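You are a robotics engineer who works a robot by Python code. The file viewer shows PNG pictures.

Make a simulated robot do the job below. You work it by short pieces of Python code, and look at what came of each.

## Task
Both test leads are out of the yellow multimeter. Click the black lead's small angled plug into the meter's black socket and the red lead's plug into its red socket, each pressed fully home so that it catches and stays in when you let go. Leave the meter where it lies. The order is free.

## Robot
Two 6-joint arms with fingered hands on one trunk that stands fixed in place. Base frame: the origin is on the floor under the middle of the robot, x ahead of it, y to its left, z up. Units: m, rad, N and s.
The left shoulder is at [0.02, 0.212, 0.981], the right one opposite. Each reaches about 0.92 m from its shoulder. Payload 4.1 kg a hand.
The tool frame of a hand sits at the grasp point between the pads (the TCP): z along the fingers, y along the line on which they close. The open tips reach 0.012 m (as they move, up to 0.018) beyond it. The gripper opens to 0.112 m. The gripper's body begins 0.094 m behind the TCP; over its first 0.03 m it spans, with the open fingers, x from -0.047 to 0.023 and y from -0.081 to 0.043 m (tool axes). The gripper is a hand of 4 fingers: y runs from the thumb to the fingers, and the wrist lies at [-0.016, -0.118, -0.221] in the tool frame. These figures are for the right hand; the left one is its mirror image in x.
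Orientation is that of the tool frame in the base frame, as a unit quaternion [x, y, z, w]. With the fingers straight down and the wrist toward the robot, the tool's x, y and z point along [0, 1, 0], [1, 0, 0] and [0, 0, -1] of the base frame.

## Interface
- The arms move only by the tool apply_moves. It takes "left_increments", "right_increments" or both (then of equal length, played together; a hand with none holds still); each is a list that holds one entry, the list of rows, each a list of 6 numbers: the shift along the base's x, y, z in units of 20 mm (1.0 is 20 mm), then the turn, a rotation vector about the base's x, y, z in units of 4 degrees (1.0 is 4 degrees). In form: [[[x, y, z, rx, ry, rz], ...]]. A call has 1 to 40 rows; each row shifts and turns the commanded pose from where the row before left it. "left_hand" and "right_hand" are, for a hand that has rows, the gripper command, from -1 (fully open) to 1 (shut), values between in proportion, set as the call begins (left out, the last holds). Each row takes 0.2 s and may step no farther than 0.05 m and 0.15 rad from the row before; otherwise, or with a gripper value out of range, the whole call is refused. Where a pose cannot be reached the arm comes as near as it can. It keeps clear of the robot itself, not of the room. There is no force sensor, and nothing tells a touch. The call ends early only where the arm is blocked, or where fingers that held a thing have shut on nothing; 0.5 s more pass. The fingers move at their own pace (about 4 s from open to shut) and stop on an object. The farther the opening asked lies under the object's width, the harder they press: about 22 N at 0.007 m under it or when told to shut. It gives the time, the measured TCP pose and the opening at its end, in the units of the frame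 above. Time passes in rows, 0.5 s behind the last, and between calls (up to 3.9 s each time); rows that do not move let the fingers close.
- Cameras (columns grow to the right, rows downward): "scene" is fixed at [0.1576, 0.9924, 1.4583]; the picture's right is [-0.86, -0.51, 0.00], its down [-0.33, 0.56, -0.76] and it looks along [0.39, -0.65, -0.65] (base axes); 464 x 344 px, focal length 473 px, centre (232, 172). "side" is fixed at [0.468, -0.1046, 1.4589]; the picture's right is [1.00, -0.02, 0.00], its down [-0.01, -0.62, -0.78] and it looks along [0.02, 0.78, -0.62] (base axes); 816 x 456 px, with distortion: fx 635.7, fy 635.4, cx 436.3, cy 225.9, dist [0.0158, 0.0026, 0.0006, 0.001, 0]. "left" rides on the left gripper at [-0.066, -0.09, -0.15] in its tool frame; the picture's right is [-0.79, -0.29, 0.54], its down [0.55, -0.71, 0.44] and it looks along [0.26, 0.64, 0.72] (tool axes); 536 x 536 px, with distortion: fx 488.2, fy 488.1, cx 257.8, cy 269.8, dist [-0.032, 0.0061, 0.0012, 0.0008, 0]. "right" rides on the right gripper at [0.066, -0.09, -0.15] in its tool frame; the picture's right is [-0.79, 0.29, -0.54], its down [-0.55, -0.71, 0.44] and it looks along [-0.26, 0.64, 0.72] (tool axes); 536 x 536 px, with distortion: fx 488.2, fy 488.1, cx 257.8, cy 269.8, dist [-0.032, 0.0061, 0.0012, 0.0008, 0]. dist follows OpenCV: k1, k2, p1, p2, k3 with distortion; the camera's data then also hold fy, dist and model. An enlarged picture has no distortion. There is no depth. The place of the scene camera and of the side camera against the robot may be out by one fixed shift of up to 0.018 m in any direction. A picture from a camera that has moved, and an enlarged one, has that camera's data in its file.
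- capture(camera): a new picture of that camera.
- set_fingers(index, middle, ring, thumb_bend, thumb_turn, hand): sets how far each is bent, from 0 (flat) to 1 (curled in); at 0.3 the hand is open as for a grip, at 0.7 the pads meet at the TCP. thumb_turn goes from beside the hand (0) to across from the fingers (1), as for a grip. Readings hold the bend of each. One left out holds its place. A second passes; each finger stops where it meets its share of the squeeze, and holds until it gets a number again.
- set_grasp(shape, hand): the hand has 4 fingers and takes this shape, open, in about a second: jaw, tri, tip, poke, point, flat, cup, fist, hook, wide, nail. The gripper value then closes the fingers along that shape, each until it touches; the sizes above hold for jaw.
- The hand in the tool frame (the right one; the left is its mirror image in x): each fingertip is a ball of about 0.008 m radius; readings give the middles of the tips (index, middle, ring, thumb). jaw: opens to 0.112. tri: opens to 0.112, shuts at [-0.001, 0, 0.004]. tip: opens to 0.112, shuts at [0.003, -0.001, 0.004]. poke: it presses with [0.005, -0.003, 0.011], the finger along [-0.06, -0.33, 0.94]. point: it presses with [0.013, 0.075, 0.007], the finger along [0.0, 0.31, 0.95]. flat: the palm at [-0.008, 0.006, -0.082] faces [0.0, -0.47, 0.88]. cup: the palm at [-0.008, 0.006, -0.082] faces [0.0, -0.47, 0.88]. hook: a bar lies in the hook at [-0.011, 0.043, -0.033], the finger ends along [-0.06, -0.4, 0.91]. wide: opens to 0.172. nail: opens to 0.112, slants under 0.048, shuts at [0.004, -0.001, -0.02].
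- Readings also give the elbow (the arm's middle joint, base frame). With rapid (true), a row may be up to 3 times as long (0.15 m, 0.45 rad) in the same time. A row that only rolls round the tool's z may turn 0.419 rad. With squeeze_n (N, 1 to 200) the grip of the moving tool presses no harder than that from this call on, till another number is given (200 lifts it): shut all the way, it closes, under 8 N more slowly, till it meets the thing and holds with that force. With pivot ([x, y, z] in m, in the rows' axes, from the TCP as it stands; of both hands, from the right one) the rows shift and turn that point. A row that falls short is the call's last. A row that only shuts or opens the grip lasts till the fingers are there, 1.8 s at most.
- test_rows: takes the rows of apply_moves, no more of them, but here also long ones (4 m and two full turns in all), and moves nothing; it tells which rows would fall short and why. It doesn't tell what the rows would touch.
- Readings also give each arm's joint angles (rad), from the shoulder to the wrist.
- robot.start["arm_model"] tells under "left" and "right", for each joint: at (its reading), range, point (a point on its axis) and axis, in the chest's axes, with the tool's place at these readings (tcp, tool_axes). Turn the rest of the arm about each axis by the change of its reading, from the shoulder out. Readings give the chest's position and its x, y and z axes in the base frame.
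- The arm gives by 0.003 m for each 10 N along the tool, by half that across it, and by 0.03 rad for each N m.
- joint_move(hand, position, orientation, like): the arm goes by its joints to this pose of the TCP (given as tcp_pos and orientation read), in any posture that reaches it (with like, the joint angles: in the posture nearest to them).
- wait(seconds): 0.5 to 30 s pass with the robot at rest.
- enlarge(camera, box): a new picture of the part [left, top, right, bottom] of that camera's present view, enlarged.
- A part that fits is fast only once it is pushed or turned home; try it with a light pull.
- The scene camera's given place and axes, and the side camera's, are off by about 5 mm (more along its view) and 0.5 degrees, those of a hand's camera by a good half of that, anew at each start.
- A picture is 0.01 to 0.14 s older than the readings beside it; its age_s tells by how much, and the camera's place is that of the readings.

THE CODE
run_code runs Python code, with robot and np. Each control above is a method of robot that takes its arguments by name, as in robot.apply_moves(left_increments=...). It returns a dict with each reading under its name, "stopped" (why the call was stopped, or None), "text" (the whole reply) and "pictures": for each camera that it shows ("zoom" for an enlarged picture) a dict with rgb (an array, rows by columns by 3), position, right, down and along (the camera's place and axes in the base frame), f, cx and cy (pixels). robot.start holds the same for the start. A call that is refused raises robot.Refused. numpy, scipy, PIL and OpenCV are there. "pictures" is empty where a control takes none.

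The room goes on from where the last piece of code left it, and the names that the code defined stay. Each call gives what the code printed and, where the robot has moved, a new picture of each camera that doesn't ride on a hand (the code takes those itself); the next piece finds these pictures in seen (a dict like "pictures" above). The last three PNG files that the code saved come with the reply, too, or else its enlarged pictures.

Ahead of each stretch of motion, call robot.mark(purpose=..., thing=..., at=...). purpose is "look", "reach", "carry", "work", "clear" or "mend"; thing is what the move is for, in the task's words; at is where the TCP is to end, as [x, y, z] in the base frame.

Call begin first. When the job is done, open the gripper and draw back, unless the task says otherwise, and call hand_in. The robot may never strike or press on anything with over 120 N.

Request:
begin()

```text
The code runs in /workdir/runs/start0.
time_s: 0.0
left_tcp_pos: [0.2136, 0.6056, 0.9932]
left_orientation: [0.392, 0.92, 0.0, 0.001]
left_grip_width: 0.1114
left_shape: jaw
left_bend: [0.3, 0.3, 0.3, 0.3, 0.97]
left_fingertips: [[-0.0121, 0.0631, 0.0048], [0.0113, 0.064, 0.0039], [0.0335, 0.0637, 0.0005], [-0.0003, -0.0647, 0.0026]]
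left_joint angles: [0.904, -0.22, 0.0, 2.108, -0.208, 0.344, -0.068]
left_elbow: [-0.0076, 0.3051, 1.3438]
right_tcp_pos: [0.4914, 0.1421, 1.0006]
right_orientation: [0.391, 0.92, 0.0, 0.0]
right_grip_width: 0.1117
right_shape: jaw
right_bend: [0.3, 0.3, 0.3, 0.3, 0.97]
right_fingertips: [[0.0119, 0.0639, 0.0046], [-0.011, 0.0647, 0.0034], [-0.0335, 0.0641, -0.0004], [0.0, -0.0637, 0.002]]
right_joint angles: [-0.794, 0.661, 0.0, 1.625, -0.492, 0.497, 0.339]
right_elbow: [0.1983, -0.1328, 1.3]
chest position: [-0.0001, 0.0016, 0.9799]
chest axes: [[1.0, 0.0, 0.0], [0.0, 1.0, 0.0], [0.0, 0.0, 1.0]]
at 0 s; pictures: scene, side
```

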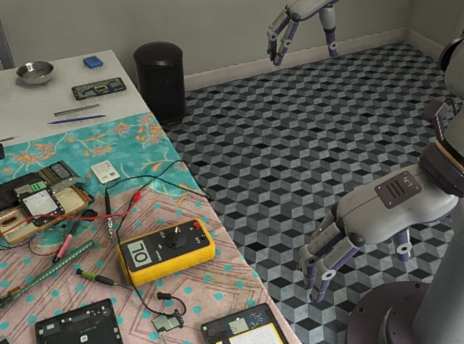

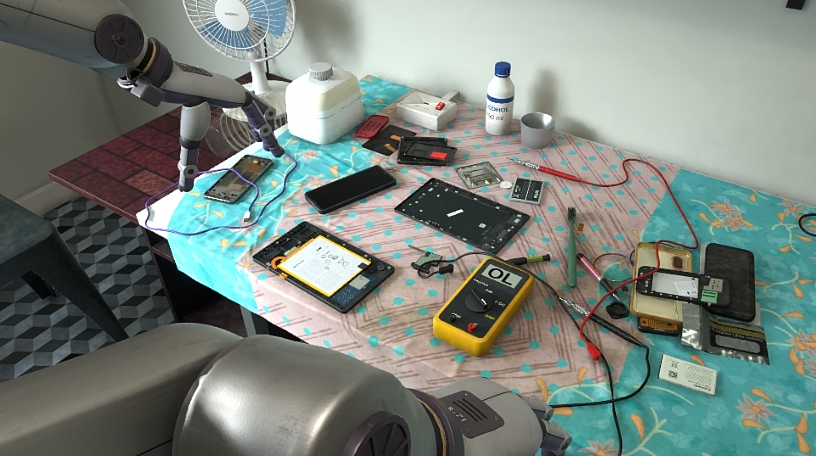

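```python
from PIL import Image
import cv2, json
print(robot.start.keys())
print(robot.start['text'])
for k,p in robot.start['pictures'].items():
    print(k,{a:(b if a!='rgb' else b.shape) for a,b in p.items()})
print(robot.start['arm_model'])
def save(p,name):
    Image.fromarray(p['rgb']).save(name)
z1=robot.enlarge(camera='side',box=[420,240,680,456])['pictures']['zoom']; save(z1,'z1.png')
z2=robot.enlarge(camera='scene',box=[80,140,240,300])['pictures']['zoom']; save(z2,'z2.png')
print({a:(b if a!='rgb' else b.shape) for a,b in z1.items()})
r=robot.capture(camera='right')['pictures']['right']; save(r,'r0.png')
print({a:(b if a!='rgb' else b.shape) for a,b in r.items()})
```

```text
dict_keys(['stopped', 'text', 'time_s', 'left_tcp_pos', 'left_orientation', 'left_grip_width', 'left_shape', 'left_bend', 'left_fingertips', 'left_joint angles', 'left_elbow', 'right_tcp_pos', 'right_orientation', 'right_grip_width', 'right_shape', 'right_bend', 'right_fingertips', 'right_joint angles', 'right_elbow', 'chest position', 'chest axes', 'pictures', 'arm_model'])
time_s: 0.0
left_tcp_pos: [0.2136, 0.6056, 0.9932]
left_orientation: [0.392, 0.92, 0.0, 0.001]
left_grip_width: 0.1114
left_shape: jaw
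left_bend: [0.3, 0.3, 0.3, 0.3, 0.97]
left_fingertips: [[-0.0121, 0.0631, 0.0048], [0.0113, 0.064, 0.0039], [0.0335, 0.0637, 0.0005], [-0.0003, -0.0647, 0.0026]]
left_joint angles: [0.904, -0.22, 0.0, 2.108, -0.208, 0.344, -0.068]
left_elbow: [-0.0076, 0.3051, 1.3438]
right_tcp_pos: [0.4914, 0.1421, 1.0006]
right_orientation: [0.391, 0.92, 0.0, 0.0]
right_grip_width: 0.1117
right_shape: jaw
right_bend: [0.3, 0.3, 0.3, 0.3, 0.97]
right_fingertips: [[0.0119, 0.0639, 0.0046], [-0.011, 0.0647, 0.0034], [-0.0335, 0.0641, -0.0004], [0.0, -0.0637, 0.002]]
right_joint angles: [-0.794, 0.661, 0.0, 1.625, -0.492, 0.497, 0.339]
right_elbow: [0.1983, -0.1328, 1.3]
chest position: [-0.0001, 0.0016, 0.9799]
chest axes: [[1.0, 0.0, 0.0], [0.0, 1.0, 0.0], [0.0, 0.0, 1.0]]
scene {'position': array([0.1576, 0.9924, 1.4583]), 'right': array([-0.8598, -0.5106,  0.    ]), 'down': array([-0.3339,  0.5623, -0.7565]), 'along': array([ 0.3863, -0.6504, -0.654 ]), 'f': 472.6, 'cx': 232.0, 'cy': 172.0, 'age_s': 0.073, 'rgb': (344, 464, 3)}
right {'position': array([0.3798, 0.127 , 1.1495]), 'right': array([ 0.7565, -0.3725,  0.5376]), 'down': array([-0.1286, -0.8907, -0.4362]), 'along': array([ 0.6412,  0.2608, -0.7216]), 'f': 488.2, 'cx': 257.8, 'cy': 269.8, 'fy': 488.1, 'dist': array([-0.032 ,  0.0061,  0.0012,  0.0008,  0.    ]), 'model': 'radial', 'age_s': 0.043, 'rgb': (536, 536, 3)}
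left {'position': array([0.1954, 0.4953, 1.1441]), 'right': array([ 0.3438, -0.7696, -0.538 ]), 'down': array([-0.8943, -0.0936, -0.4376]), 'along': array([ 0.2864,  0.6316, -0.7205]), 'f': 488.2, 'cx': 257.8, 'cy': 269.8, 'fy': 488.1, 'dist': array([-0.032 ,  0.0061,  0.0012,  0.0008,  0.    ]), 'model': 'radial', 'age_s': 0.045, 'rgb': (536, 536, 3)}
side {'position': array([ 0.468 , -0.1046,  1.4589]), 'right': array([ 0.9998, -0.0196,  0.    ]), 'down': array([-0.0123, -0.6243, -0.7811]), 'along': array([ 0.0153,  0.7809, -0.6244]), 'f': 635.7, 'cx': 436.3, 'cy': 225.9, 'fy': 635.4, 'dist': array([0.0158, 0.0026, 0.0006, 0.001 , 0.    ]), 'model': 'radial', 'age_s': 0.105, 'rgb': (456, 816, 3)}
{'left': {'at': [0.9046, -0.22044, 0.0, 2.10783, -0.207, 0.34418, -0.0672], 'range': [[-2.25147, 2.25147], [-1.46608, 2.05949], [0.0, 0.0], [0.03491, 2.56563], [-2.86234, 2.86234], [-2.00713, 2.00713], [-3.00197, 3.00197]], 'point': [[0.02, 0.1566, -0.1514], [0.02, 0.2119, 0.0], [0.0049, 0.2313, 0.1089], [-0.0084, 0.3053, 0.361], [0.0514, 0.3789, 0.3411], [0.1178, 0.5352, 0.2338], [0.1482, 0.5644, 0.1779]], 'axis': [[0.0, 0.3429, 0.9394], [-0.7862, 0.5805, -0.2119], [0.0, 0.0, 0.0], [-0.7862, 0.5805, -0.2119], [-0.5872, -0.5951, 0.5486], [-0.7299, 0.6823, -0.0411], [-0.4347, -0.4169, 0.7982]], 'slides': [False, False, False, False, False, False, False], 'tcp': [0.2147, 0.6052, 0.0125], 'tool_axes': [[-0.6928, 0.7211, -0.0006], [0.7212, 0.6928, 0.0007], [0.0009, 0.0, -1.0]]}, 'right': {'at': [-0.79343, 0.66078, 0.0, 1.62508, -0.49271, 0.49672, 0.33842], 'range': [[-2.25147, 2.25147], [-1.46608, 2.05949], [0.0, 0.0], [0.03491, 2.56563], [-2.86234, 2.86234], [-2.00713, 2.00713], [-3.00197, 3.00197]], 'point': [[0.02, -0.1566, -0.1514], [0.02, -0.2119, 0.0], [0.0681, -0.1963, 0.0996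], [0.2004, -0.1329, 0.3179], [0.2647, -0.0607, 0.3108], [0.4187, 0.0478, 0.2409], [0.449, 0.077, 0.185]], 'axis': [[0.0, 0.3429, -0.9394], [-0.7128, 0.6589, 0.2405], [0.0, 0.0, 0.0], [-0.7128, 0.6589, 0.2405], [0.5296, 0.7304, -0.4314], [-0.8455, 0.4953, -0.1994], [0.4332, 0.418, -0.7986]], 'slides': [False, False, False, False, False, False, False], 'tcp': [0.4923, 0.1418, 0.0195], 'tool_axes': [[-0.6939, 0.7201, 0.0005], [0.7201, 0.6939, 0.0002], [-0.0002, 0.0004, -1.0]]}}
{'position': array([ 0.468 , -0.1046,  1.4589]), 'right': array([ 0.9998, -0.0196,  0.    ]), 'down': array([-0.0123, -0.6243, -0.7811]), 'along': array([ 0.0153,  0.7809, -0.6244]), 'f': 1334.4, 'cx': 170.2, 'cy': -29.4, 'age_s': 0.105, 'rgb': (453, 816, 3)}
{'position': array([0.3798, 0.127 , 1.1495]), 'right': array([ 0.7565, -0.3725,  0.5376]), 'down': array([-0.1286, -0.8907, -0.4362]), 'along': array([ 0.6412,  0.2608, -0.7216]), 'f': 488.2, 'cx': 257.8, 'cy': 269.8, 'fy': 488.1, 'dist': array([-0.032 ,  0.0061,  0.0012,  0.0008,  0.    ]), 'model': 'radial', 'age_s': 0.043, 'rgb': (536, 536, 3)}
at 0 s; pictures: z1.png, z2.png, r0.png
```

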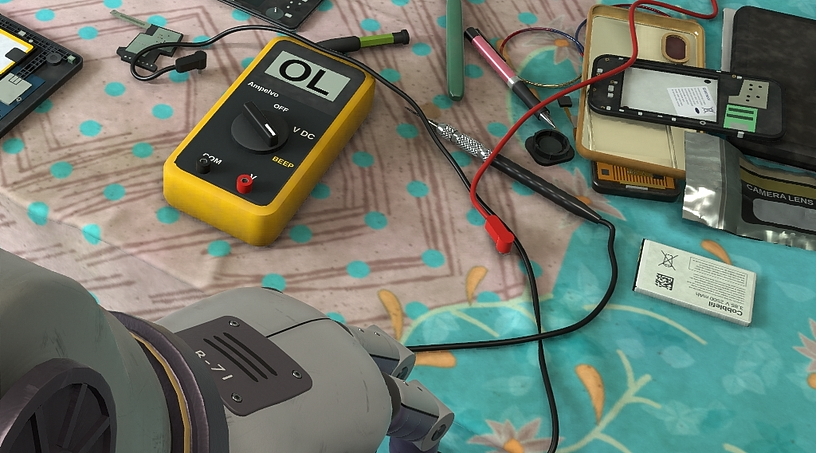

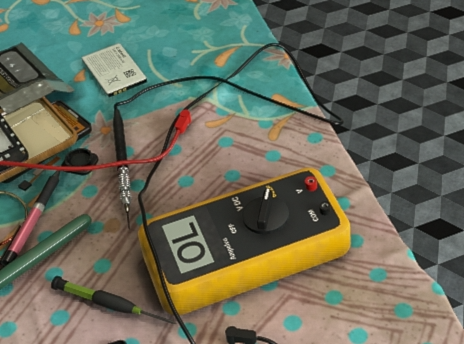

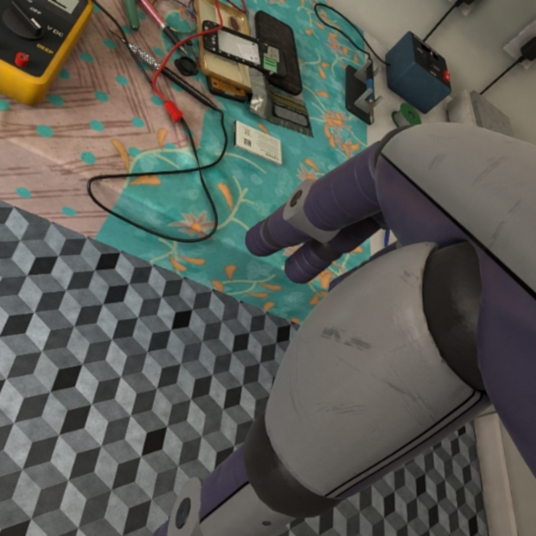

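```python
def zoom(cam,box,name=None):
    z=robot.enlarge(camera=cam,box=box)['pictures']['zoom']
    if name: save(z,name)
    return z
def info(z): print({a:(b if a!='rgb' else b.shape) for a,b in z.items()})
sb=zoom('side',[402,247,472,287],'a.png');info(sb)
sr=zoom('side',[555,325,635,370],'b.png');info(sr)
sm=zoom('side',[420,290,520,346],'c.png');info(sm)
```

```text
{'position': array([ 0.468 , -0.1046,  1.4589]), 'right': array([ 0.9998, -0.0196,  0.    ]), 'down': array([-0.0123, -0.6243, -0.7811]), 'along': array([ 0.0153,  0.7809, -0.6244]), 'f': 7194.7, 'cx': 400.2, 'cy': -238.8, 'age_s': 0.105, 'rgb': (453, 816, 3)}
{'position': array([ 0.468 , -0.1046,  1.4589]), 'right': array([ 0.9998, -0.0196,  0.    ]), 'down': array([-0.0123, -0.6243, -0.7811]), 'along': array([ 0.0153,  0.7809, -0.6244]), 'f': 6383.3, 'cx': -1181.4, 'cy': -992.1, 'age_s': 0.105, 'rgb': (453, 816, 3)}
{'position': array([ 0.468 , -0.1046,  1.4589]), 'right': array([ 0.9998, -0.0196,  0.    ]), 'down': array([-0.0123, -0.6243, -0.7811]), 'along': array([ 0.0153,  0.7809, -0.6244]), 'f': 5137.5, 'cx': 136.1, 'cy': -517.8, 'age_s': 0.105, 'rgb': (453, 816, 3)}
at 0 s; pictures: a.png, b.png, c.png
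```

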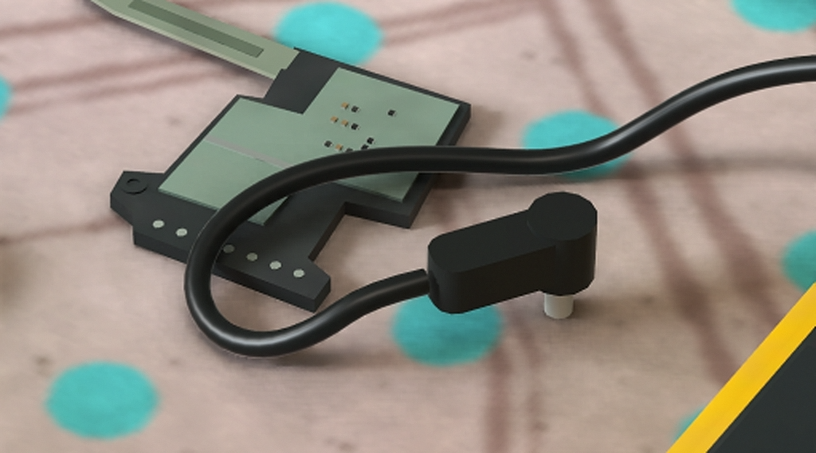

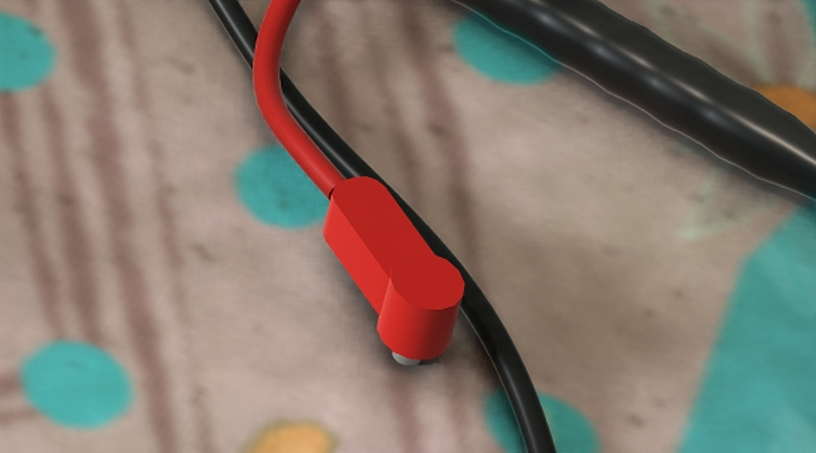

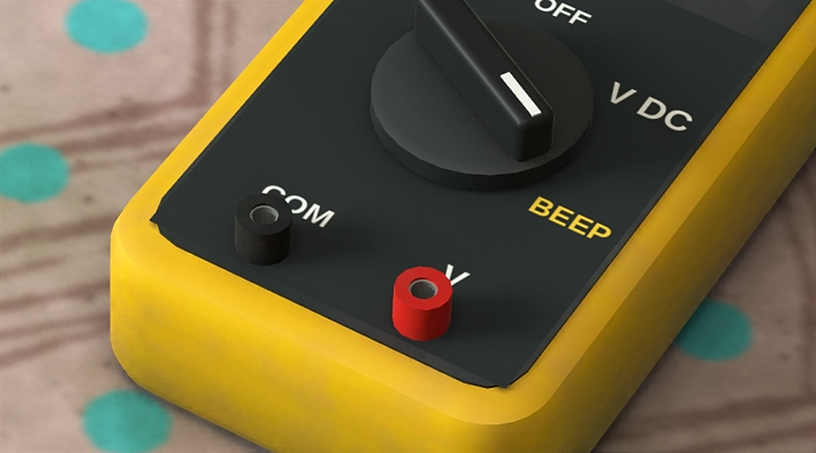

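```python
cb=zoom('scene',[140,275,200,320],'a.png');info(cb)
cr=zoom('scene',[105,178,165,223],'b.png');info(cr)
cm=zoom('scene',[165,210,225,255],'c.png');info(cm)
```

```text
{'position': array([0.1576, 0.9924, 1.4583]), 'right': array([-0.8598, -0.5106,  0.    ]), 'down': array([-0.3339,  0.5623, -0.7565]), 'along': array([ 0.3863, -0.6504, -0.654 ]), 'f': 3612.5, 'cx': 706.0, 'cy': -787.4, 'age_s': 0.073, 'rgb': (344, 464, 3)}
{'position': array([0.1576, 0.9924, 1.4583]), 'right': array([-0.8598, -0.5106,  0.    ]), 'down': array([-0.3339,  0.5623, -0.7565]), 'along': array([ 0.3863, -0.6504, -0.654 ]), 'f': 3612.5, 'cx': 973.5, 'cy': -45.9, 'age_s': 0.073, 'rgb': (344, 464, 3)}
{'position': array([0.1576, 0.9924, 1.4583]), 'right': array([-0.8598, -0.5106,  0.    ]), 'down': array([-0.3339,  0.5623, -0.7565]), 'along': array([ 0.3863, -0.6504, -0.654 ]), 'f': 3612.5, 'cx': 514.8, 'cy': -290.5, 'age_s': 0.073, 'rgb': (344, 464, 3)}
at 0 s; pictures: a.png, b.png, c.png
```

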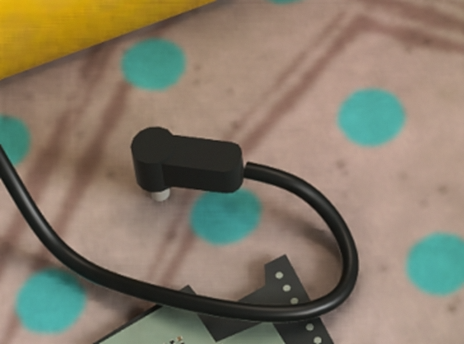

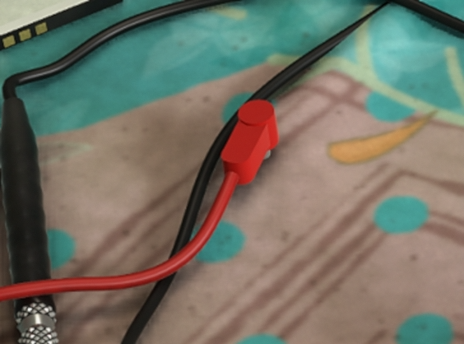

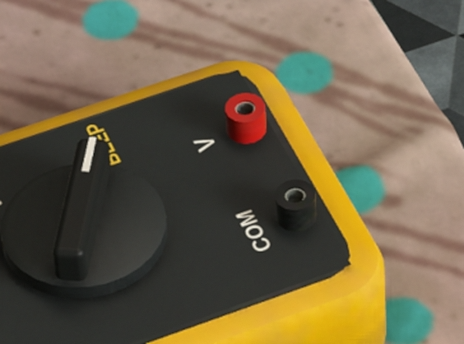

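```python
l=robot.capture(camera='left')['pictures']['left']; save(l,'a.png')
rr=zoom('right',[130,70,210,150],'b.png');info(rr)
rm=zoom('right',[0,0,110,110],'c.png');info(rm)
```

```text
{'position': array([0.3798, 0.127 , 1.1495]), 'right': array([ 0.7565, -0.3725,  0.5376]), 'down': array([-0.1286, -0.8907, -0.4362]), 'along': array([ 0.6412,  0.2608, -0.7216]), 'f': 3211.1, 'cx': 849.9, 'cy': 1326.8, 'age_s': 0.043, 'rgb': (536, 536, 3)}
{'position': array([0.3798, 0.127 , 1.1495]), 'right': array([ 0.7565, -0.3725,  0.5376]), 'down': array([-0.1286, -0.8907, -0.4362]), 'along': array([ 0.6412,  0.2608, -0.7216]), 'f': 2285.9, 'cx': 1232.7, 'cy': 1290.3, 'age_s': 0.043, 'rgb': (536, 536, 3)}
at 0 s; pictures: a.png, b.png, c.png
```

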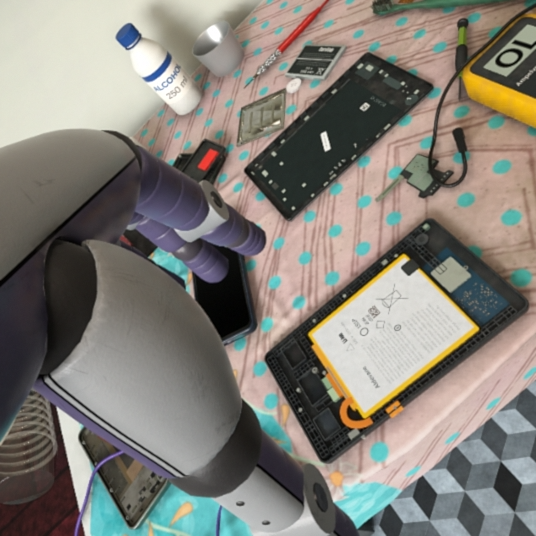

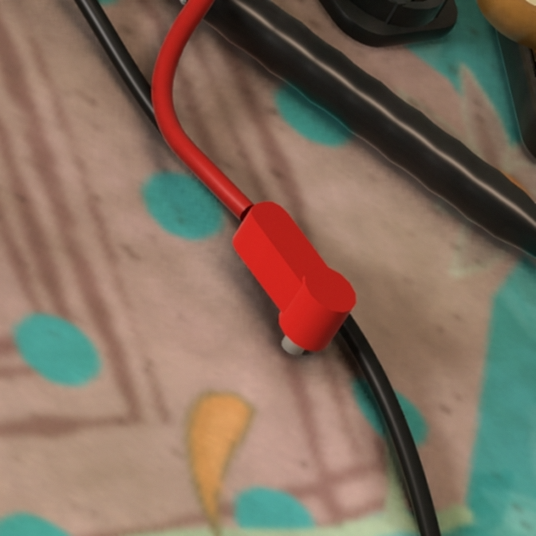

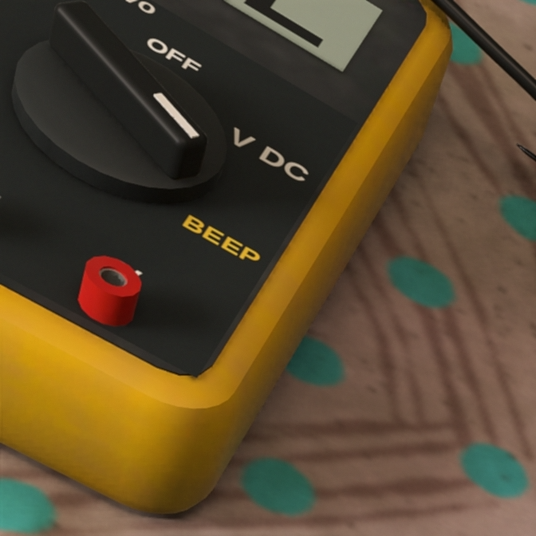

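```python
lb=zoom('left',[415,110,495,190],'a.png');info(lb)
def ray(p,u,v):
    if 'dist' in p:
        K=np.array([[p['f'],0,p['cx']],[0,p['fy'],p['cy']],[0,0,1]])
        x,y=cv2.undistortPoints(np.array([[[u,v]]],float),K,np.array(p['dist']))[0,0]
    else:
        x=(u-p['cx'])/p['f'];y=(v-p['cy'])/p['f']
    d=x*np.array(p['right'])+y*np.array(p['down'])+np.array(p['along'])
    return np.array(p['position']),d/np.linalg.norm(d)
def tri(*obs):
    A=np.zeros((3,3));b=np.zeros(3);rs=[ray(*o) for o in obs]
    for o,d in rs:
        M=np.eye(3)-np.outer(d,d);A+=M;b+=M@o
    x=np.linalg.solve(A,b)
    return x.round(4),[round(float(np.linalg.norm(np.cross(x-o,d))),4) for o,d in rs]
def proj(p,X):
    d=np.array(X)-p['position'];c=np.array([d@p['right'],d@p['down'],d@p['along']])
    if 'dist' in p:
        K=np.array([[p['f'],0,p['cx']],[0,p['fy'],p['cy']],[0,0,1]])
        return cv2.projectPoints(c[None],np.zeros(3),np.zeros(3),K,np.array(p['dist']))[0][0,0]
    return np.array([p['cx']+p['f']*c[0]/c[2],p['cy']+p['f']*c[1]/c[2]])
def onz(p,u,v,z):
    o,d=ray(p,u,v);return o+d*(z-o[2])/d[2]
print('black head',tri((sb,563,215),(cb,152,145)))
print('black pin tip',tri((sb,559,311),(cb,161,195)))
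print('black tail top',tri((sb,452,253),(cb,228,156)))
print('red head',tri((sr,428,282),(cr,256,112)),tri((sr,428,282),(rr,329,292)),tri((cr,256,112),(rr,329,292)))
print('red tail',tri((sr,358,197),(cr,238,155)),tri((sr,358,197),(rr,266,219)))
print('red pin',tri((sr,406,355),(rr,292,346)))
print('red sock',tri((sm,423,289),(cm,245,108)),tri((sm,423,289),(rm,113,277)),tri((cm,245,108),(rm,113,277)))
print('black sock',tri((sm,263,214),(cm,295,196)))
```

```text
{'position': array([0.1954, 0.4953, 1.1441]), 'right': array([ 0.3438, -0.7696, -0.538 ]), 'down': array([-0.8943, -0.0936, -0.4376]), 'along': array([ 0.2864,  0.6316, -0.7205]), 'f': 3201.2, 'cx': -1034.9, 'cy': 1061.1, 'age_s': 0.045, 'rgb': (536, 536, 3)}
black head (array([0.5057, 0.6485, 0.7742]), [0.0001, 0.0001])
black pin tip (array([0.5053, 0.6487, 0.7555]), [0.0001, 0.0001])
black tail top (array([0.4898, 0.6418, 0.7734]), [0.0001, 0.0001])
red head (array([0.7005, 0.4684, 0.7719]), [0.0008, 0.0008]) (array([0.7051, 0.4795, 0.7608]), [0.001, 0.001]) (array([0.6968, 0.4702, 0.7733]), [0.0013, 0.0013])
red tail (array([0.6941, 0.484 , 0.7715]), [0.0008, 0.0008]) (array([0.6989, 0.4962, 0.7596]), [0.0011, 0.0011])
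red pin (array([0.7041, 0.4789, 0.7461]), [0.0013, 0.0013])
red sock (array([0.5289, 0.4991, 0.7971]), [0.0004, 0.0004]) (array([0.53  , 0.51  , 0.7867]), [0.0009, 0.0009]) (array([0.5267, 0.5   , 0.7979]), [0.0012, 0.0012])
black sock (array([0.5021, 0.5171, 0.7973]), [0.0003, 0.0003])
at 0 s; pictures: a.png
```

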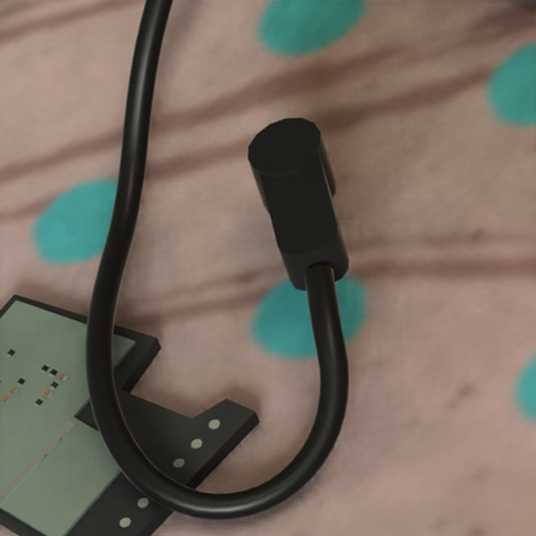

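```python
from scipy.spatial.transform import Rotation as Rot
from scipy.optimize import least_squares
def dots(p,zt=0.755,draw=None):
    im=cv2.GaussianBlur(p['rgb'].astype(np.float32),(0,0),1.0)
    s=((im[...,1]+im[...,2])/2-im[...,0])/(im.sum(2)/3+5)
    m=(s>0.25).astype(np.uint8)
    cs,_=cv2.findContours(m,cv2.RETR_EXTERNAL,cv2.CHAIN_APPROX_NONE)
    out=[];H,W=m.shape
    for c in cs:
        c=c[:,0,:].astype(float)
        if len(c)<25 or len(c)>900: continue
        if c[:,0].min()<2 or c[:,1].min()<2 or c[:,0].max()>W-3 or c[:,1].max()>H-3: continue
        P=np.array([onz(p,u+.5,v+.5,zt)[:2] for u,v in c[::max(1,len(c)//60)]])
        A=np.c_[2*P,np.ones(len(P))];sol=np.linalg.lstsq(A,(P**2).sum(1),rcond=None)[0]
        cen=sol[:2];rr_=np.linalg.norm(P-cen,axis=1)
        if 0.005<rr_.mean()<0.0105 and rr_.std()/rr_.mean()<0.075:
            uv=proj(p,[*cen,zt]);out.append((uv[0],uv[1],cen[0],cen[1],rr_.mean(),rr_.std()/rr_.mean()))
    return out
def tiles(cam,x0,y0,x1,y1,w,h):
    out=[]
    nx=int(np.ceil((x1-x0-w)/(w*0.8)))+1;ny=int(np.ceil((y1-y0-h)/(h*0.8)))+1
    for x in np.linspace(x0,x1-w,nx):
        for y in np.linspace(y0,y1-h,ny):
            out.append(zoom(cam,[int(x),int(y),int(x)+w,int(y)+h]))
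    return out
views=[]
import time;t=time.time()
for cam,a in [('side',(300,170,680,420,180,100)),('scene',(0,170,300,344,120,90)),('left',(320,50,536,480,170,170)),('right',(0,0,230,230,150,150))]:
    for p in tiles(cam,*a):
        views.append((cam,0,p,dots(p)))
    print(cam,[len(v[3]) for v in views if v[0]==cam],time.time()-t)
import matplotlib; matplotlib.use('Agg'); import matplotlib.pyplot as plt
plt.figure(figsize=(10,9))
for cam,k,p,d in views:
    if d:
        d=np.array(d);plt.plot(d[:,2],d[:,3],{'side':'r+','scene':'bx','left':'g.','right':'k.'}[cam])
plt.axis('equal');plt.grid();plt.savefig('a.png')
```

```text
side [16, 8, 3, 15, 10, 8, 22, 9, 4] 8.113690614700317
scene [2, 7, 7, 8, 8, 7, 2, 6, 7] 11.904108047485352
left [6, 7, 1, 5, 4, 1] 15.849790573120117
right [8, 6, 8, 5] 18.261199235916138
Traceback (most recent call last):
  File "code6", line 33, in <module>
    import matplotlib; matplotlib.use('Agg'); import matplotlib.pyplot as plt
    ^^^^^^^^^^^^^^^^^
ModuleNotFoundError: No module named 'matplotlib'
at 0 s; pictures: 040_zoom.png, 041_zoom.png, 042_zoom.png
```

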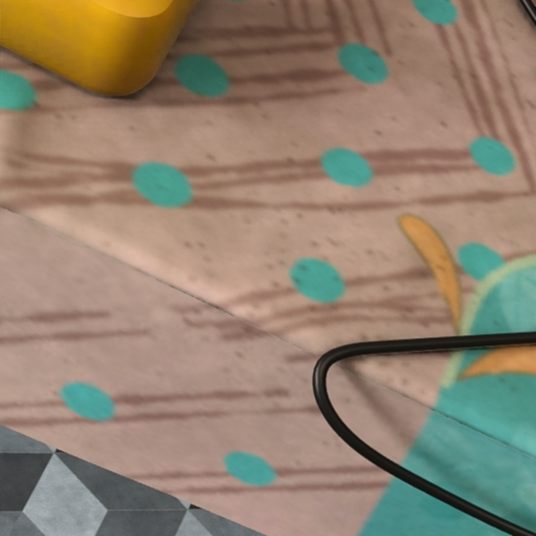

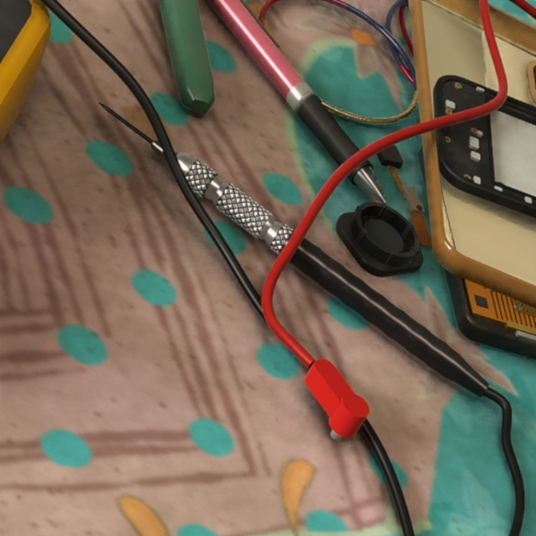

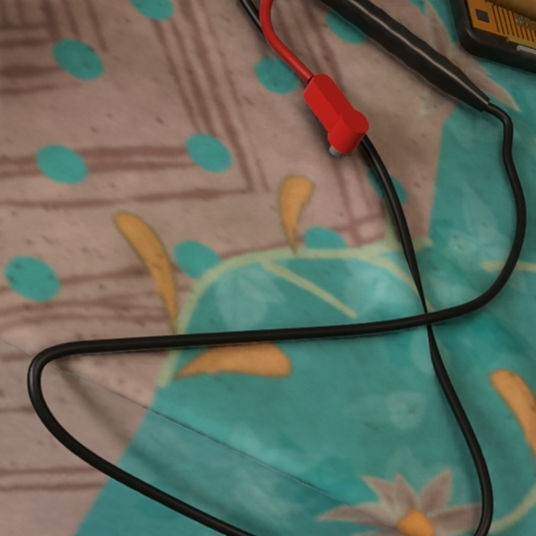

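```python
im=np.full((900,900,3),255,np.uint8)
for cam,k,p,d in views:
    for e in d:
        cv2.circle(im,(int((e[2]-0.3)*1500),int((0.98-e[3])*1500)),3,{'side':(255,0,0),'scene':(0,0,255),'left':(0,160,0),'right':(0,0,0)}[cam],1)
Image.fromarray(im).save('a.png')
S=robot.start
def pose(s,h='left'): return np.array(s[h+'_tcp_pos']),Rot.from_quat(s[h+'_orientation'])
def tips(s,h='left'):
    p,R=pose(s,h);return p+R.apply(np.array(s[h+'_fingertips']))
def zoomat(cam,X,half,ref=None,name=None):
    ref=ref or (robot.start['pictures'][cam] if cam in('side','scene') else robot.capture(camera=cam)['pictures'][cam])
    u,v=proj(ref,X);H,W=ref['rgb'].shape[:2];hw=half*W/H
    u=np.clip(u,hw,W-hw);v=np.clip(v,half,H-half)
    return zoom(cam,[int(u-hw),int(v-half),int(u+hw),int(v+half)],name)
def overlay(p,balls,name,r=0.008):
    im=p['rgb'].copy()
    for X in balls:
        u,v=proj(p,X);d=(np.array(X)-p['position'])@p['along']
        cv2.circle(im,(int(u*16),int(v*16)),int(16*r*p['f']/d),(0,255,0),1,cv2.LINE_AA,4)
    Image.fromarray(im).save(name)
T=tips(S)
f1=zoomat('side',T.mean(0),45);overlay(f1,T,'b.png')
f2=zoomat('scene',T.mean(0),50);overlay(f2,T,'c.png')
```

```text
at 0 s; pictures: a.png, b.png, c.png
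```

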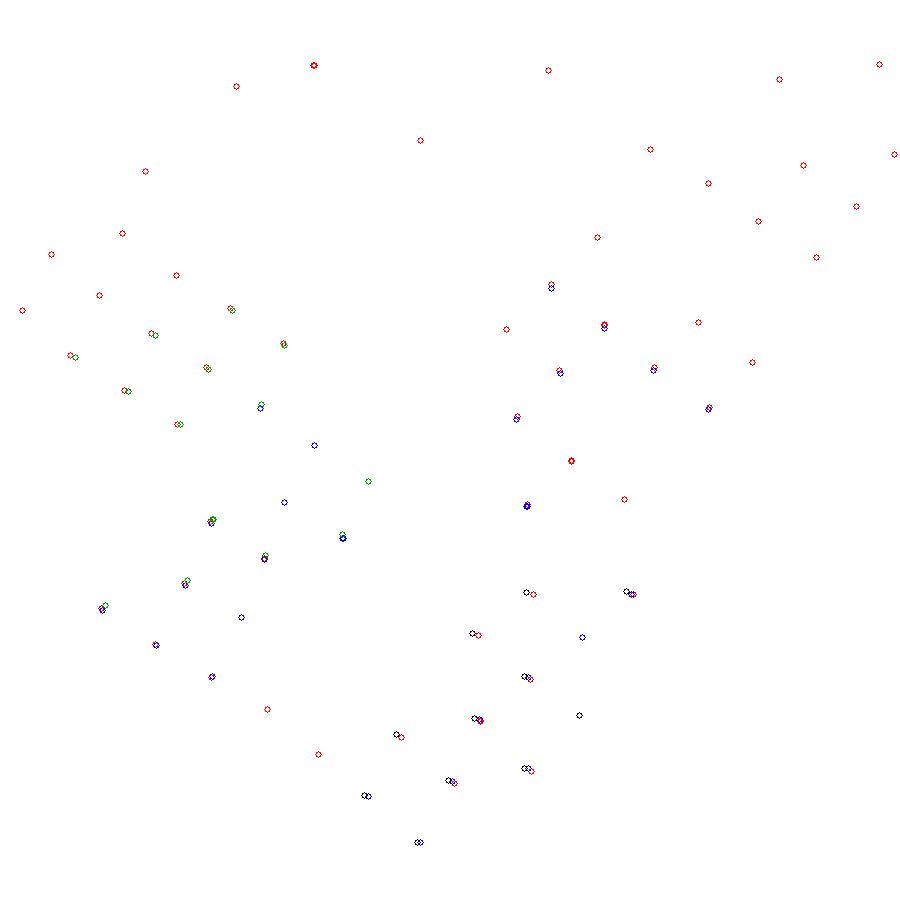

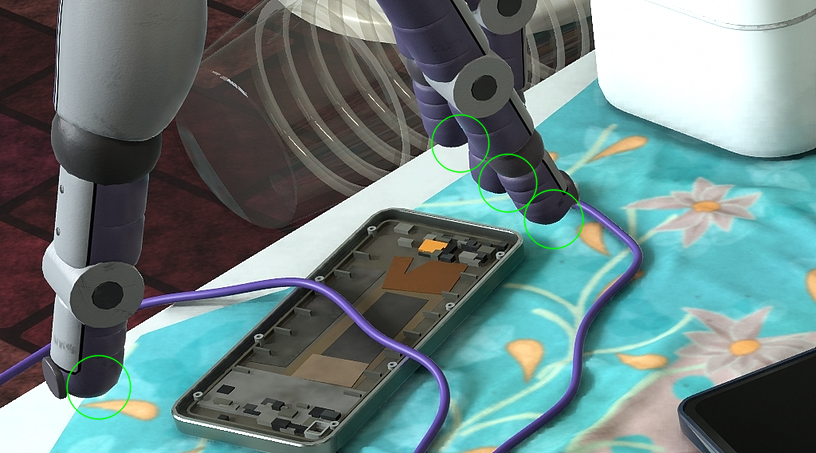

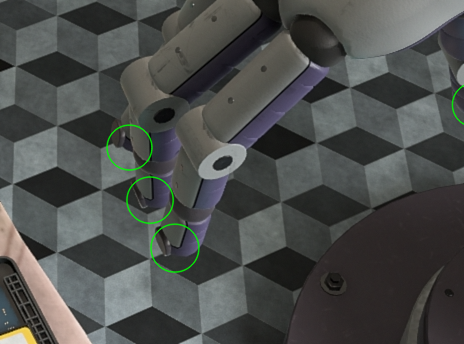

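```python
CAMS=['side','scene','left','right']
corr={c:np.zeros(6) for c in CAMS}
def axes(p):
    M=np.c_[p['right'],p['down'],p['along']];U,_,Vt=np.linalg.svd(M);return U@Vt
def C(p,cam,x=None,e=None):
    x=corr[cam] if x is None else x
    M=axes(p);M2=M@Rot.from_rotvec(x[3:]).as_matrix();pos=p['position']+M@x[:3]
    if e is not None: pos=pos+e[:3];M2=Rot.from_rotvec(e[3:]).as_matrix()@M2
    q=dict(p);q['position']=pos;q['right'],q['down'],q['along']=M2.T;return q
feat={'bh':[('side',0,sb,563,215),('scene',0,cb,152,145),('left',0,lb,284.5,147)],
 'rh':[('side',0,sr,428,282),('scene',0,cr,256,112),('right',0,rr,329,292)],
 'rs':[('side',0,sm,423,289),('scene',0,cm,245,108),('right',0,rm,113,277)],
 'bs':[('side',0,sm,263,214),('scene',0,cm,295,196)]}
stoperr={}
def bundle():
    global ZT,FP
    pts=[];obs=[]
    for cam,k,p,d in views:
        for e in d:
            X=onz(C(p,cam),e[0],e[1],ZT)[:2]
            j=[i for i,q in enumerate(pts) if np.linalg.norm(q-X)<0.008]
            if not j: pts.append(X);j=[len(pts)-1]
            if not any(o[0]==cam and o[1]==k and o[5]==j[0] for o in obs): obs.append((cam,k,p,e[0],e[1],j[0]))
    grp={}
    for o in obs: grp.setdefault(o[5],[]).append(o)
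    grp=[g for g in grp.values() if len(g)>1]
    ks=sorted({v[1] for v in views if v[0]=='left'}|{o[1] for f in feat.values() for o in f if o[0]=='left'})
    def pre(o):
        p=o[2];return (CAMS.index(o[0]),ks.index(o[1]) if o[0]=='left' else -1,axes(p),np.array(p['position']),np.array([(o[3]-p['cx'])/p['f'],(o[4]-p['cy'])/p['f'],1]))
    G=[[pre(o) for o in g] for g in grp];F={n:[pre(o) for o in f] for n,f in feat.items()}
    def res(x,out=None):
        cs=x[:24].reshape(4,6);zt=x[24];sh=x[25:28];es=x[28:].reshape(-1,6)
        Rc=Rot.from_rotvec(cs[:,3:]).as_matrix();Re=Rot.from_rotvec(es[:,3:]).as_matrix()
        def rr_(o):
            ci,ki,M,pos,d=o;pos=pos+M@cs[ci,:3];d=M@Rc[ci]@d
            if ki>=0: pos=pos+es[ki,:3];d=Re[ki]@d
            return pos,d/np.linalg.norm(d)
        r=[]
        for g in G:
            P=[]
            for o in g:
                a,d=rr_(o);P.append((a+d*(zt-a[2])/d[2])[:2])
            P=np.array(P);r+=list(((P-P.mean(0))/0.0003).ravel())
        for n,f in F.items():
            rs=[rr_(o) for o in f];A=sum(np.eye(3)-np.outer(d,d) for a,d in rs);b=sum((np.eye(3)-np.outer(d,d))@a for a,d in rs)
            X=np.linalg.solve(A,b)
            if out is not None: out[n]=X
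            for a,d in rs: r+=list(np.cross(X-a,d)/0.0002)
        if out is not None: out['rms']=np.sqrt(np.mean(np.square(r)))
        for i,c in enumerate(CAMS):
            if i<2: r+=list((cs[i,:3]-axes(S['pictures'][c]).T@sh)/0.004)+list(cs[i,3:]/0.007)
            else: r+=list(cs[i,:3]/0.002)+list(cs[i,3:]/0.004)
        r+=list(sh/0.008)+list((es[:,:3]/0.0005).ravel())+list((es[:,3:]/0.0012).ravel())
        return np.array(r)
    x0=np.r_[np.concatenate([corr[c] for c in CAMS]),ZT,np.zeros(3+6*len(ks))]
    s=least_squares(res,x0,x_scale=0.001,loss='soft_l1',f_scale=2)
    for i,c in enumerate(CAMS): corr[c]=s.x[6*i:6*i+6];print(c,(corr[c]*1000).round(1))
    for i,k in enumerate(ks): stoperr[k]=s.x[28+6*i:34+6*i];print('stop',k,(stoperr[k]*1000).round(1))
    ZT=s.x[24];FP={};res(s.x,FP);print('zt',ZT,'n',len(G));print({k:np.round(v,4) for k,v in FP.items()})
ZT=0.755
bundle()
print('tail',tri((C(sb,'side'),452,253),(C(cb,'scene'),228,156),(C(lb,'left'),305,230)))
print('pin',tri((C(sb,'side'),559,309),(C(cb,'scene'),161,195)))
def curve3(pa,ptsa,pb,ptsb):
    B=np.array(ptsb,float);t=np.linspace(0,len(B)-1,400);B=np.c_[np.interp(t,range(len(B)),B[:,0]),np.interp(t,range(len(B)),B[:,1])]
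    for a in ptsa:
        best=min((tri((pa,*a),(pb,*b)) for b in B),key=lambda r:r[1][0]);print(a,best)
curve3(C(sb,'side'),[(260,195),(330,167),(400,160),(480,160),(560,160),(620,141),(680,106),(740,78),(800,69)],C(lb,'left'),[(130,463),(108,415),(100,360),(102,310),(112,265),(124,215),(131,150),(137,90),(147,35),(158,0)])
```

```text
side [-2.4  2.5 11.2 -0.8  3.2 -2.4]
scene [-5.5  8.5  0.   6.8  4.  -4.2]
left [-0.3  2.4 -2.4  0.1  1.9 -0.3]
right [ 1.5 -1.   2.5 -4.2  1.  -1.7]
stop 0 [-0.2 -0.1  0.  -0.1 -0.  -0.1]
zt 0.7515505091202584 n 33
{'bh': array([0.5066, 0.6496, 0.7696]), 'rh': array([0.7001, 0.4701, 0.7694]), 'rs': array([0.5295, 0.5004, 0.7939]), 'bs': array([0.503 , 0.5183, 0.7939]), 'rms': np.float64(0.3232)}
tail (array([0.4909, 0.6431, 0.7694]), [0.0004, 0.0003, 0.0006])
pin (array([0.5062, 0.65  , 0.7514]), [0.0002, 0.0002])
(260, 195) (array([0.4641, 0.666 , 0.7594]), [0.0, 0.0])
(330, 167) (array([0.4742, 0.6705, 0.7606]), [0.0, 0.0])
(400, 160) (array([0.4843, 0.6735, 0.7591]), [0.0, 0.0])
(480, 160) (array([0.4958, 0.6756, 0.757 ]), [0.0, 0.0])
(560, 160) (array([0.5074, 0.6767, 0.7559]), [0.0, 0.0])
(620, 141) (array([0.516 , 0.6767, 0.7595]), [0.0, 0.0])
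(680, 106) (array([0.5244, 0.6751, 0.7675]), [0.0, 0.0])
(740, 78) (array([0.5325, 0.6726, 0.7744]), [0.0003, 0.0003])
(800, 69) (array([0.5404, 0.6776, 0.7687]), [0.0028, 0.0028])
at 0 s; pictures: none, as the robot has not moved
```

```python
def Rdown(deg):
    a=np.radians(deg);y=np.array([np.cos(a),np.sin(a),0]);z=np.array([0,0,-1.]);return Rot.from_matrix(np.c_[np.cross(y,z),y,z])
cmd=[np.array(S['left_tcp_pos']),Rot.from_quat(S['left_orientation'])]
def rows_of(poses,start=None):
    p,R=start or cmd;rows=[]
    for q,Q in poses:
        rows.append([*((np.array(q)-p)/0.02),*(np.degrees((Q*R.inv()).as_rotvec())/4)]);p,R=np.array(q),Q
    return [[[float(v) for v in r] for r in rows]]
plan=[([0.498,0.646,0.82],Rdown(113)),([0.498,0.646,0.768],Rdown(113)),([0.495,0.515,0.83],Rdown(113)),([0.495,0.515,0.80],Rdown(90)),([0.495,0.515,0.86],Rdown(90)),
([0.697,0.478,0.83],Rdown(22)),([0.697,0.478,0.768],Rdown(22)),([0.535,0.505,0.84],Rdown(-30)),([0.535,0.505,0.80],Rdown(-50)),([0.535,0.505,0.80],Rdown(-70)),([0.535,0.505,0.80],Rdown(-100))]
print(robot.test_rows(left_increments=rows_of(plan))['text'])
dm=zoom('side',[440,262,560,330],'a.png');dc=zoom('scene',[140,210,215,265],'b.png')
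zoom('side',[490,130,800,370],'c.png');
```

```text
left hand would fall short: row 11 (row 11: the arm is stretched; short by 0.001 m and 0.332 rad; no clear posture reaches the last pose from here; it does with the tool turned by [0.524, -0.087, 0.0] rad about the base axes)
left fingertips at the last pose, as now bent (base frame): [[0.513, 0.445, 0.796], [0.536, 0.44, 0.796], [0.558, 0.436, 0.8], [0.547, 0.568, 0.798]]
at 0 s; pictures: scene, side, a.png, b.png, c.png
```

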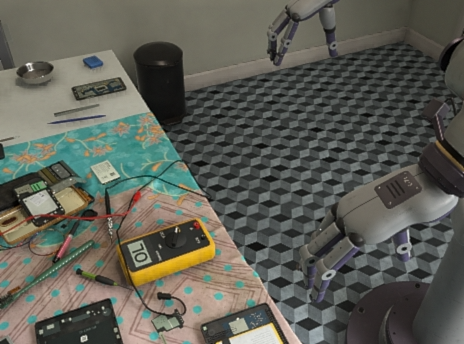

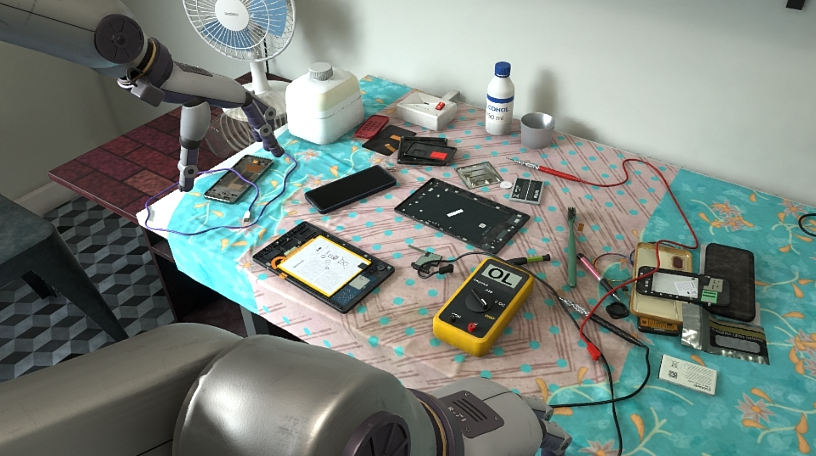

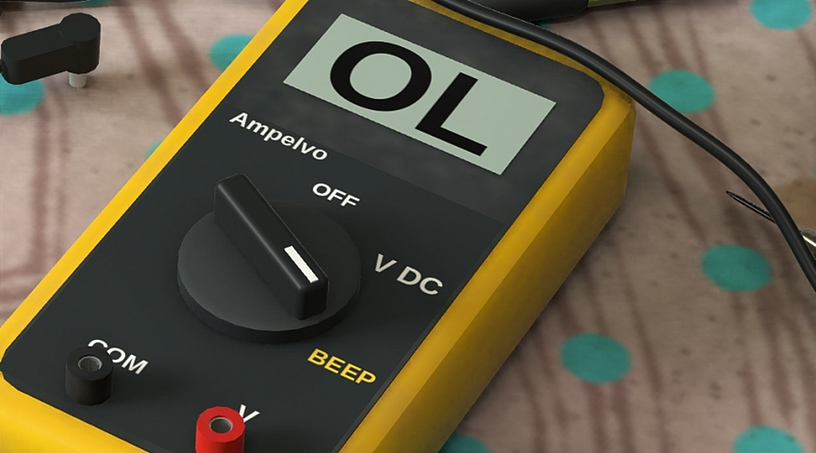

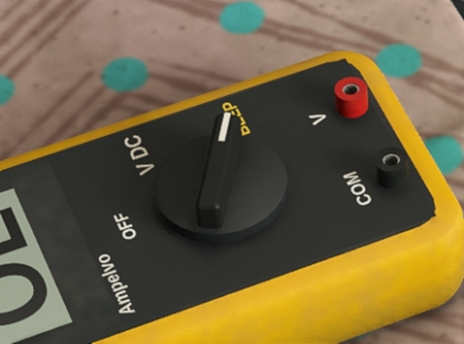

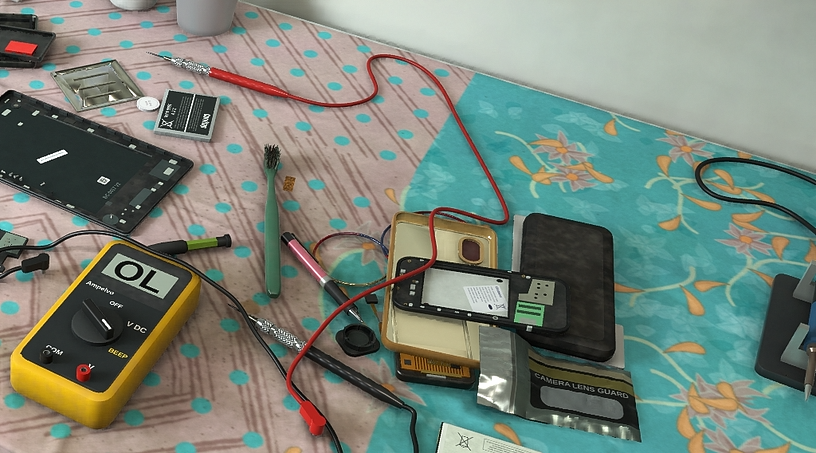

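```python
print('knob',tri((C(dm,'side'),229,184),(C(dc,'scene'),209,205)),tri((C(dm,'side'),300,265),(C(dc,'scene'),224,127)))
def brief(r):
    print(r['stopped'],'t',r['time_s'],'pos',r['left_tcp_pos'],'q',r['left_orientation'],'w',r['left_grip_width'],'\n tips',r['left_fingertips'],r['left_bend'])
def play(poses,hand=None,**kw):
    global cmd,L
    if hand is not None: kw['left_hand']=float(hand)
    L=robot.apply_moves(left_increments=rows_of(poses),**kw)
    cmd=[np.array(poses[-1][0],float),poses[-1][1]];brief(L)
    p,R=pose(L);print(' err mm',((p-cmd[0])*1000).round(1),'deg',np.degrees((R*cmd[1].inv()).as_rotvec()).round(2))
    return L
def bez(ctrl,R1,n,ease=True,start=None):
    p0,R0=start or cmd;P=np.array([p0,*ctrl],float);out=[];rv=(R1*R0.inv()).as_rotvec()
    for i in range(1,n+1):
        s=i/n
        if ease: s=0.35*s+0.65*(3*s*s-2*s**3)
        Q=P.copy()
        while len(Q)>1: Q=Q[:-1]*(1-s)+Q[1:]*s
        out.append((Q[0],Rot.from_rotvec(rv*s)*R0))
    return out
def gv(w): return 1-2*w/0.112
robot.mark(purpose='reach',thing="black lead's plug",at=[0.498,0.646,0.769])
r=robot.set_grasp(shape='tri',hand='left');brief(r)
play(bez([[0.47,0.64,0.96],[0.498,0.646,0.825]],Rdown(112.5),16),hand=gv(0.028))
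l=robot.capture(camera='left')['pictures']['left'];save(l,'a.png')
```

```text
knob (array([0.5355, 0.5648, 0.8003]), [0.0002, 0.0002]) (array([0.5488, 0.5386, 0.8017]), [0.0002, 0.0002])
None t 0.9 pos [0.2136, 0.6056, 0.9933] q [0.392, 0.92, 0.0, 0.001] w 0.1121 
 tips [[-0.0121, 0.0631, 0.0048], [0.0113, 0.064, 0.0039], [0.0264, -0.0177, -0.0375], [-0.0003, -0.0647, 0.0026]] [0.3, 0.3, 0.89, 0.3, 0.97]
None t 4.5 pos [0.4996, 0.6436, 0.8248] q [-0.196, 0.981, -0.002, -0.001] w 0.0284 
 tips [[-0.0079, 0.0215, 0.0041], [0.011, 0.0226, 0.0037], [0.0271, -0.0211, -0.0452], [0.0005, -0.0215, 0.0035]] [0.6, 0.6, 0.94, 0.6, 1.0]
 err mm [ 1.6 -2.4 -0.2] deg [-0.25  0.07  0.1 ]
at 4 s; pictures: scene, side, a.png
```

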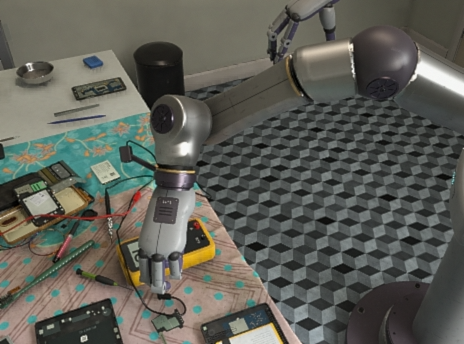

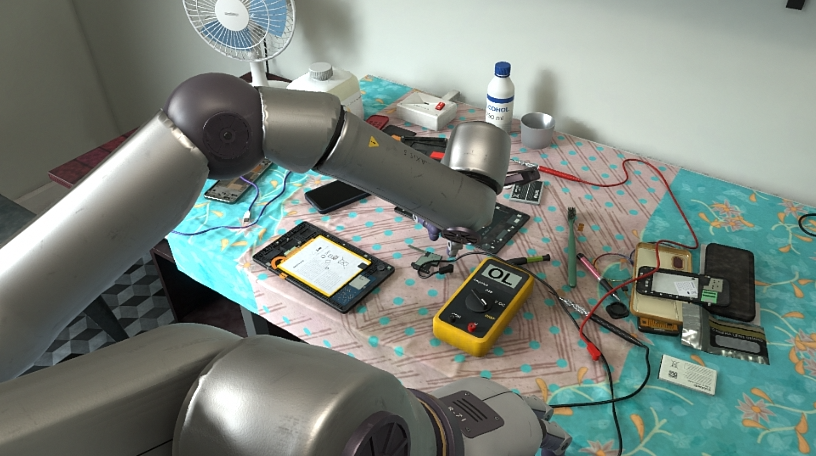

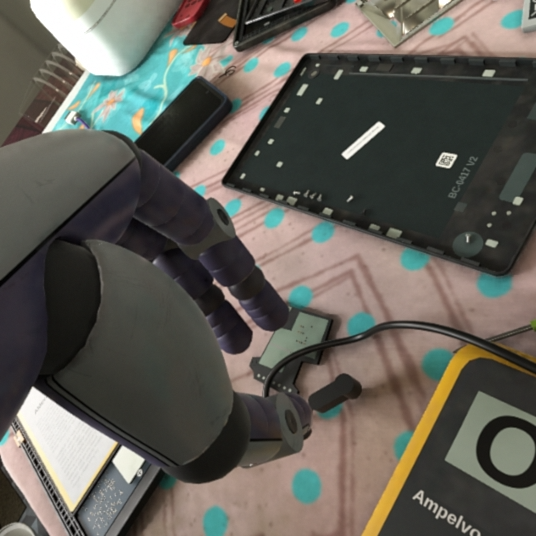

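```python
r=robot.capture(camera='left');print(r['text']);l=r['pictures']['left'];info(l)
L1=L
for p in tiles('left',170,150,536,536,210,210): views.append(('left',1,p,dots(p,ZT)))
print([len(v[3]) for v in views if v[1]==1])
l1=zoom('left',[200,270,400,470]);overlay(C(l1,'left'),tips(L),'a.png')
l1b=zoom('left',[295,350,380,435],'b.png')
f2=zoomat('scene',pose(L)[0]+[0,0,-0.02],30);overlay(C(f2,'scene'),tips(L),'c.png')
print(proj(C(l1b,'left'),FP['bh']))
```

```text
taken
{'position': array([0.597 , 0.5884, 0.9745]), 'right': array([ 0.8407,  0.0391, -0.5401]), 'down': array([-0.2366, -0.8705, -0.4315]), 'along': array([-0.487 ,  0.4905, -0.7226]), 'f': 488.2, 'cx': 257.8, 'cy': 269.8, 'fy': 488.1, 'dist': array([-0.032 ,  0.0061,  0.0012,  0.0008,  0.    ]), 'model': 'radial', 'age_s': 0.034, 'rgb': (536, 536, 3)}
[4, 1, 1, 0, 0, 0]
[269.66566414 234.31751197]
at 4 s; pictures: a.png, b.png, c.png
```

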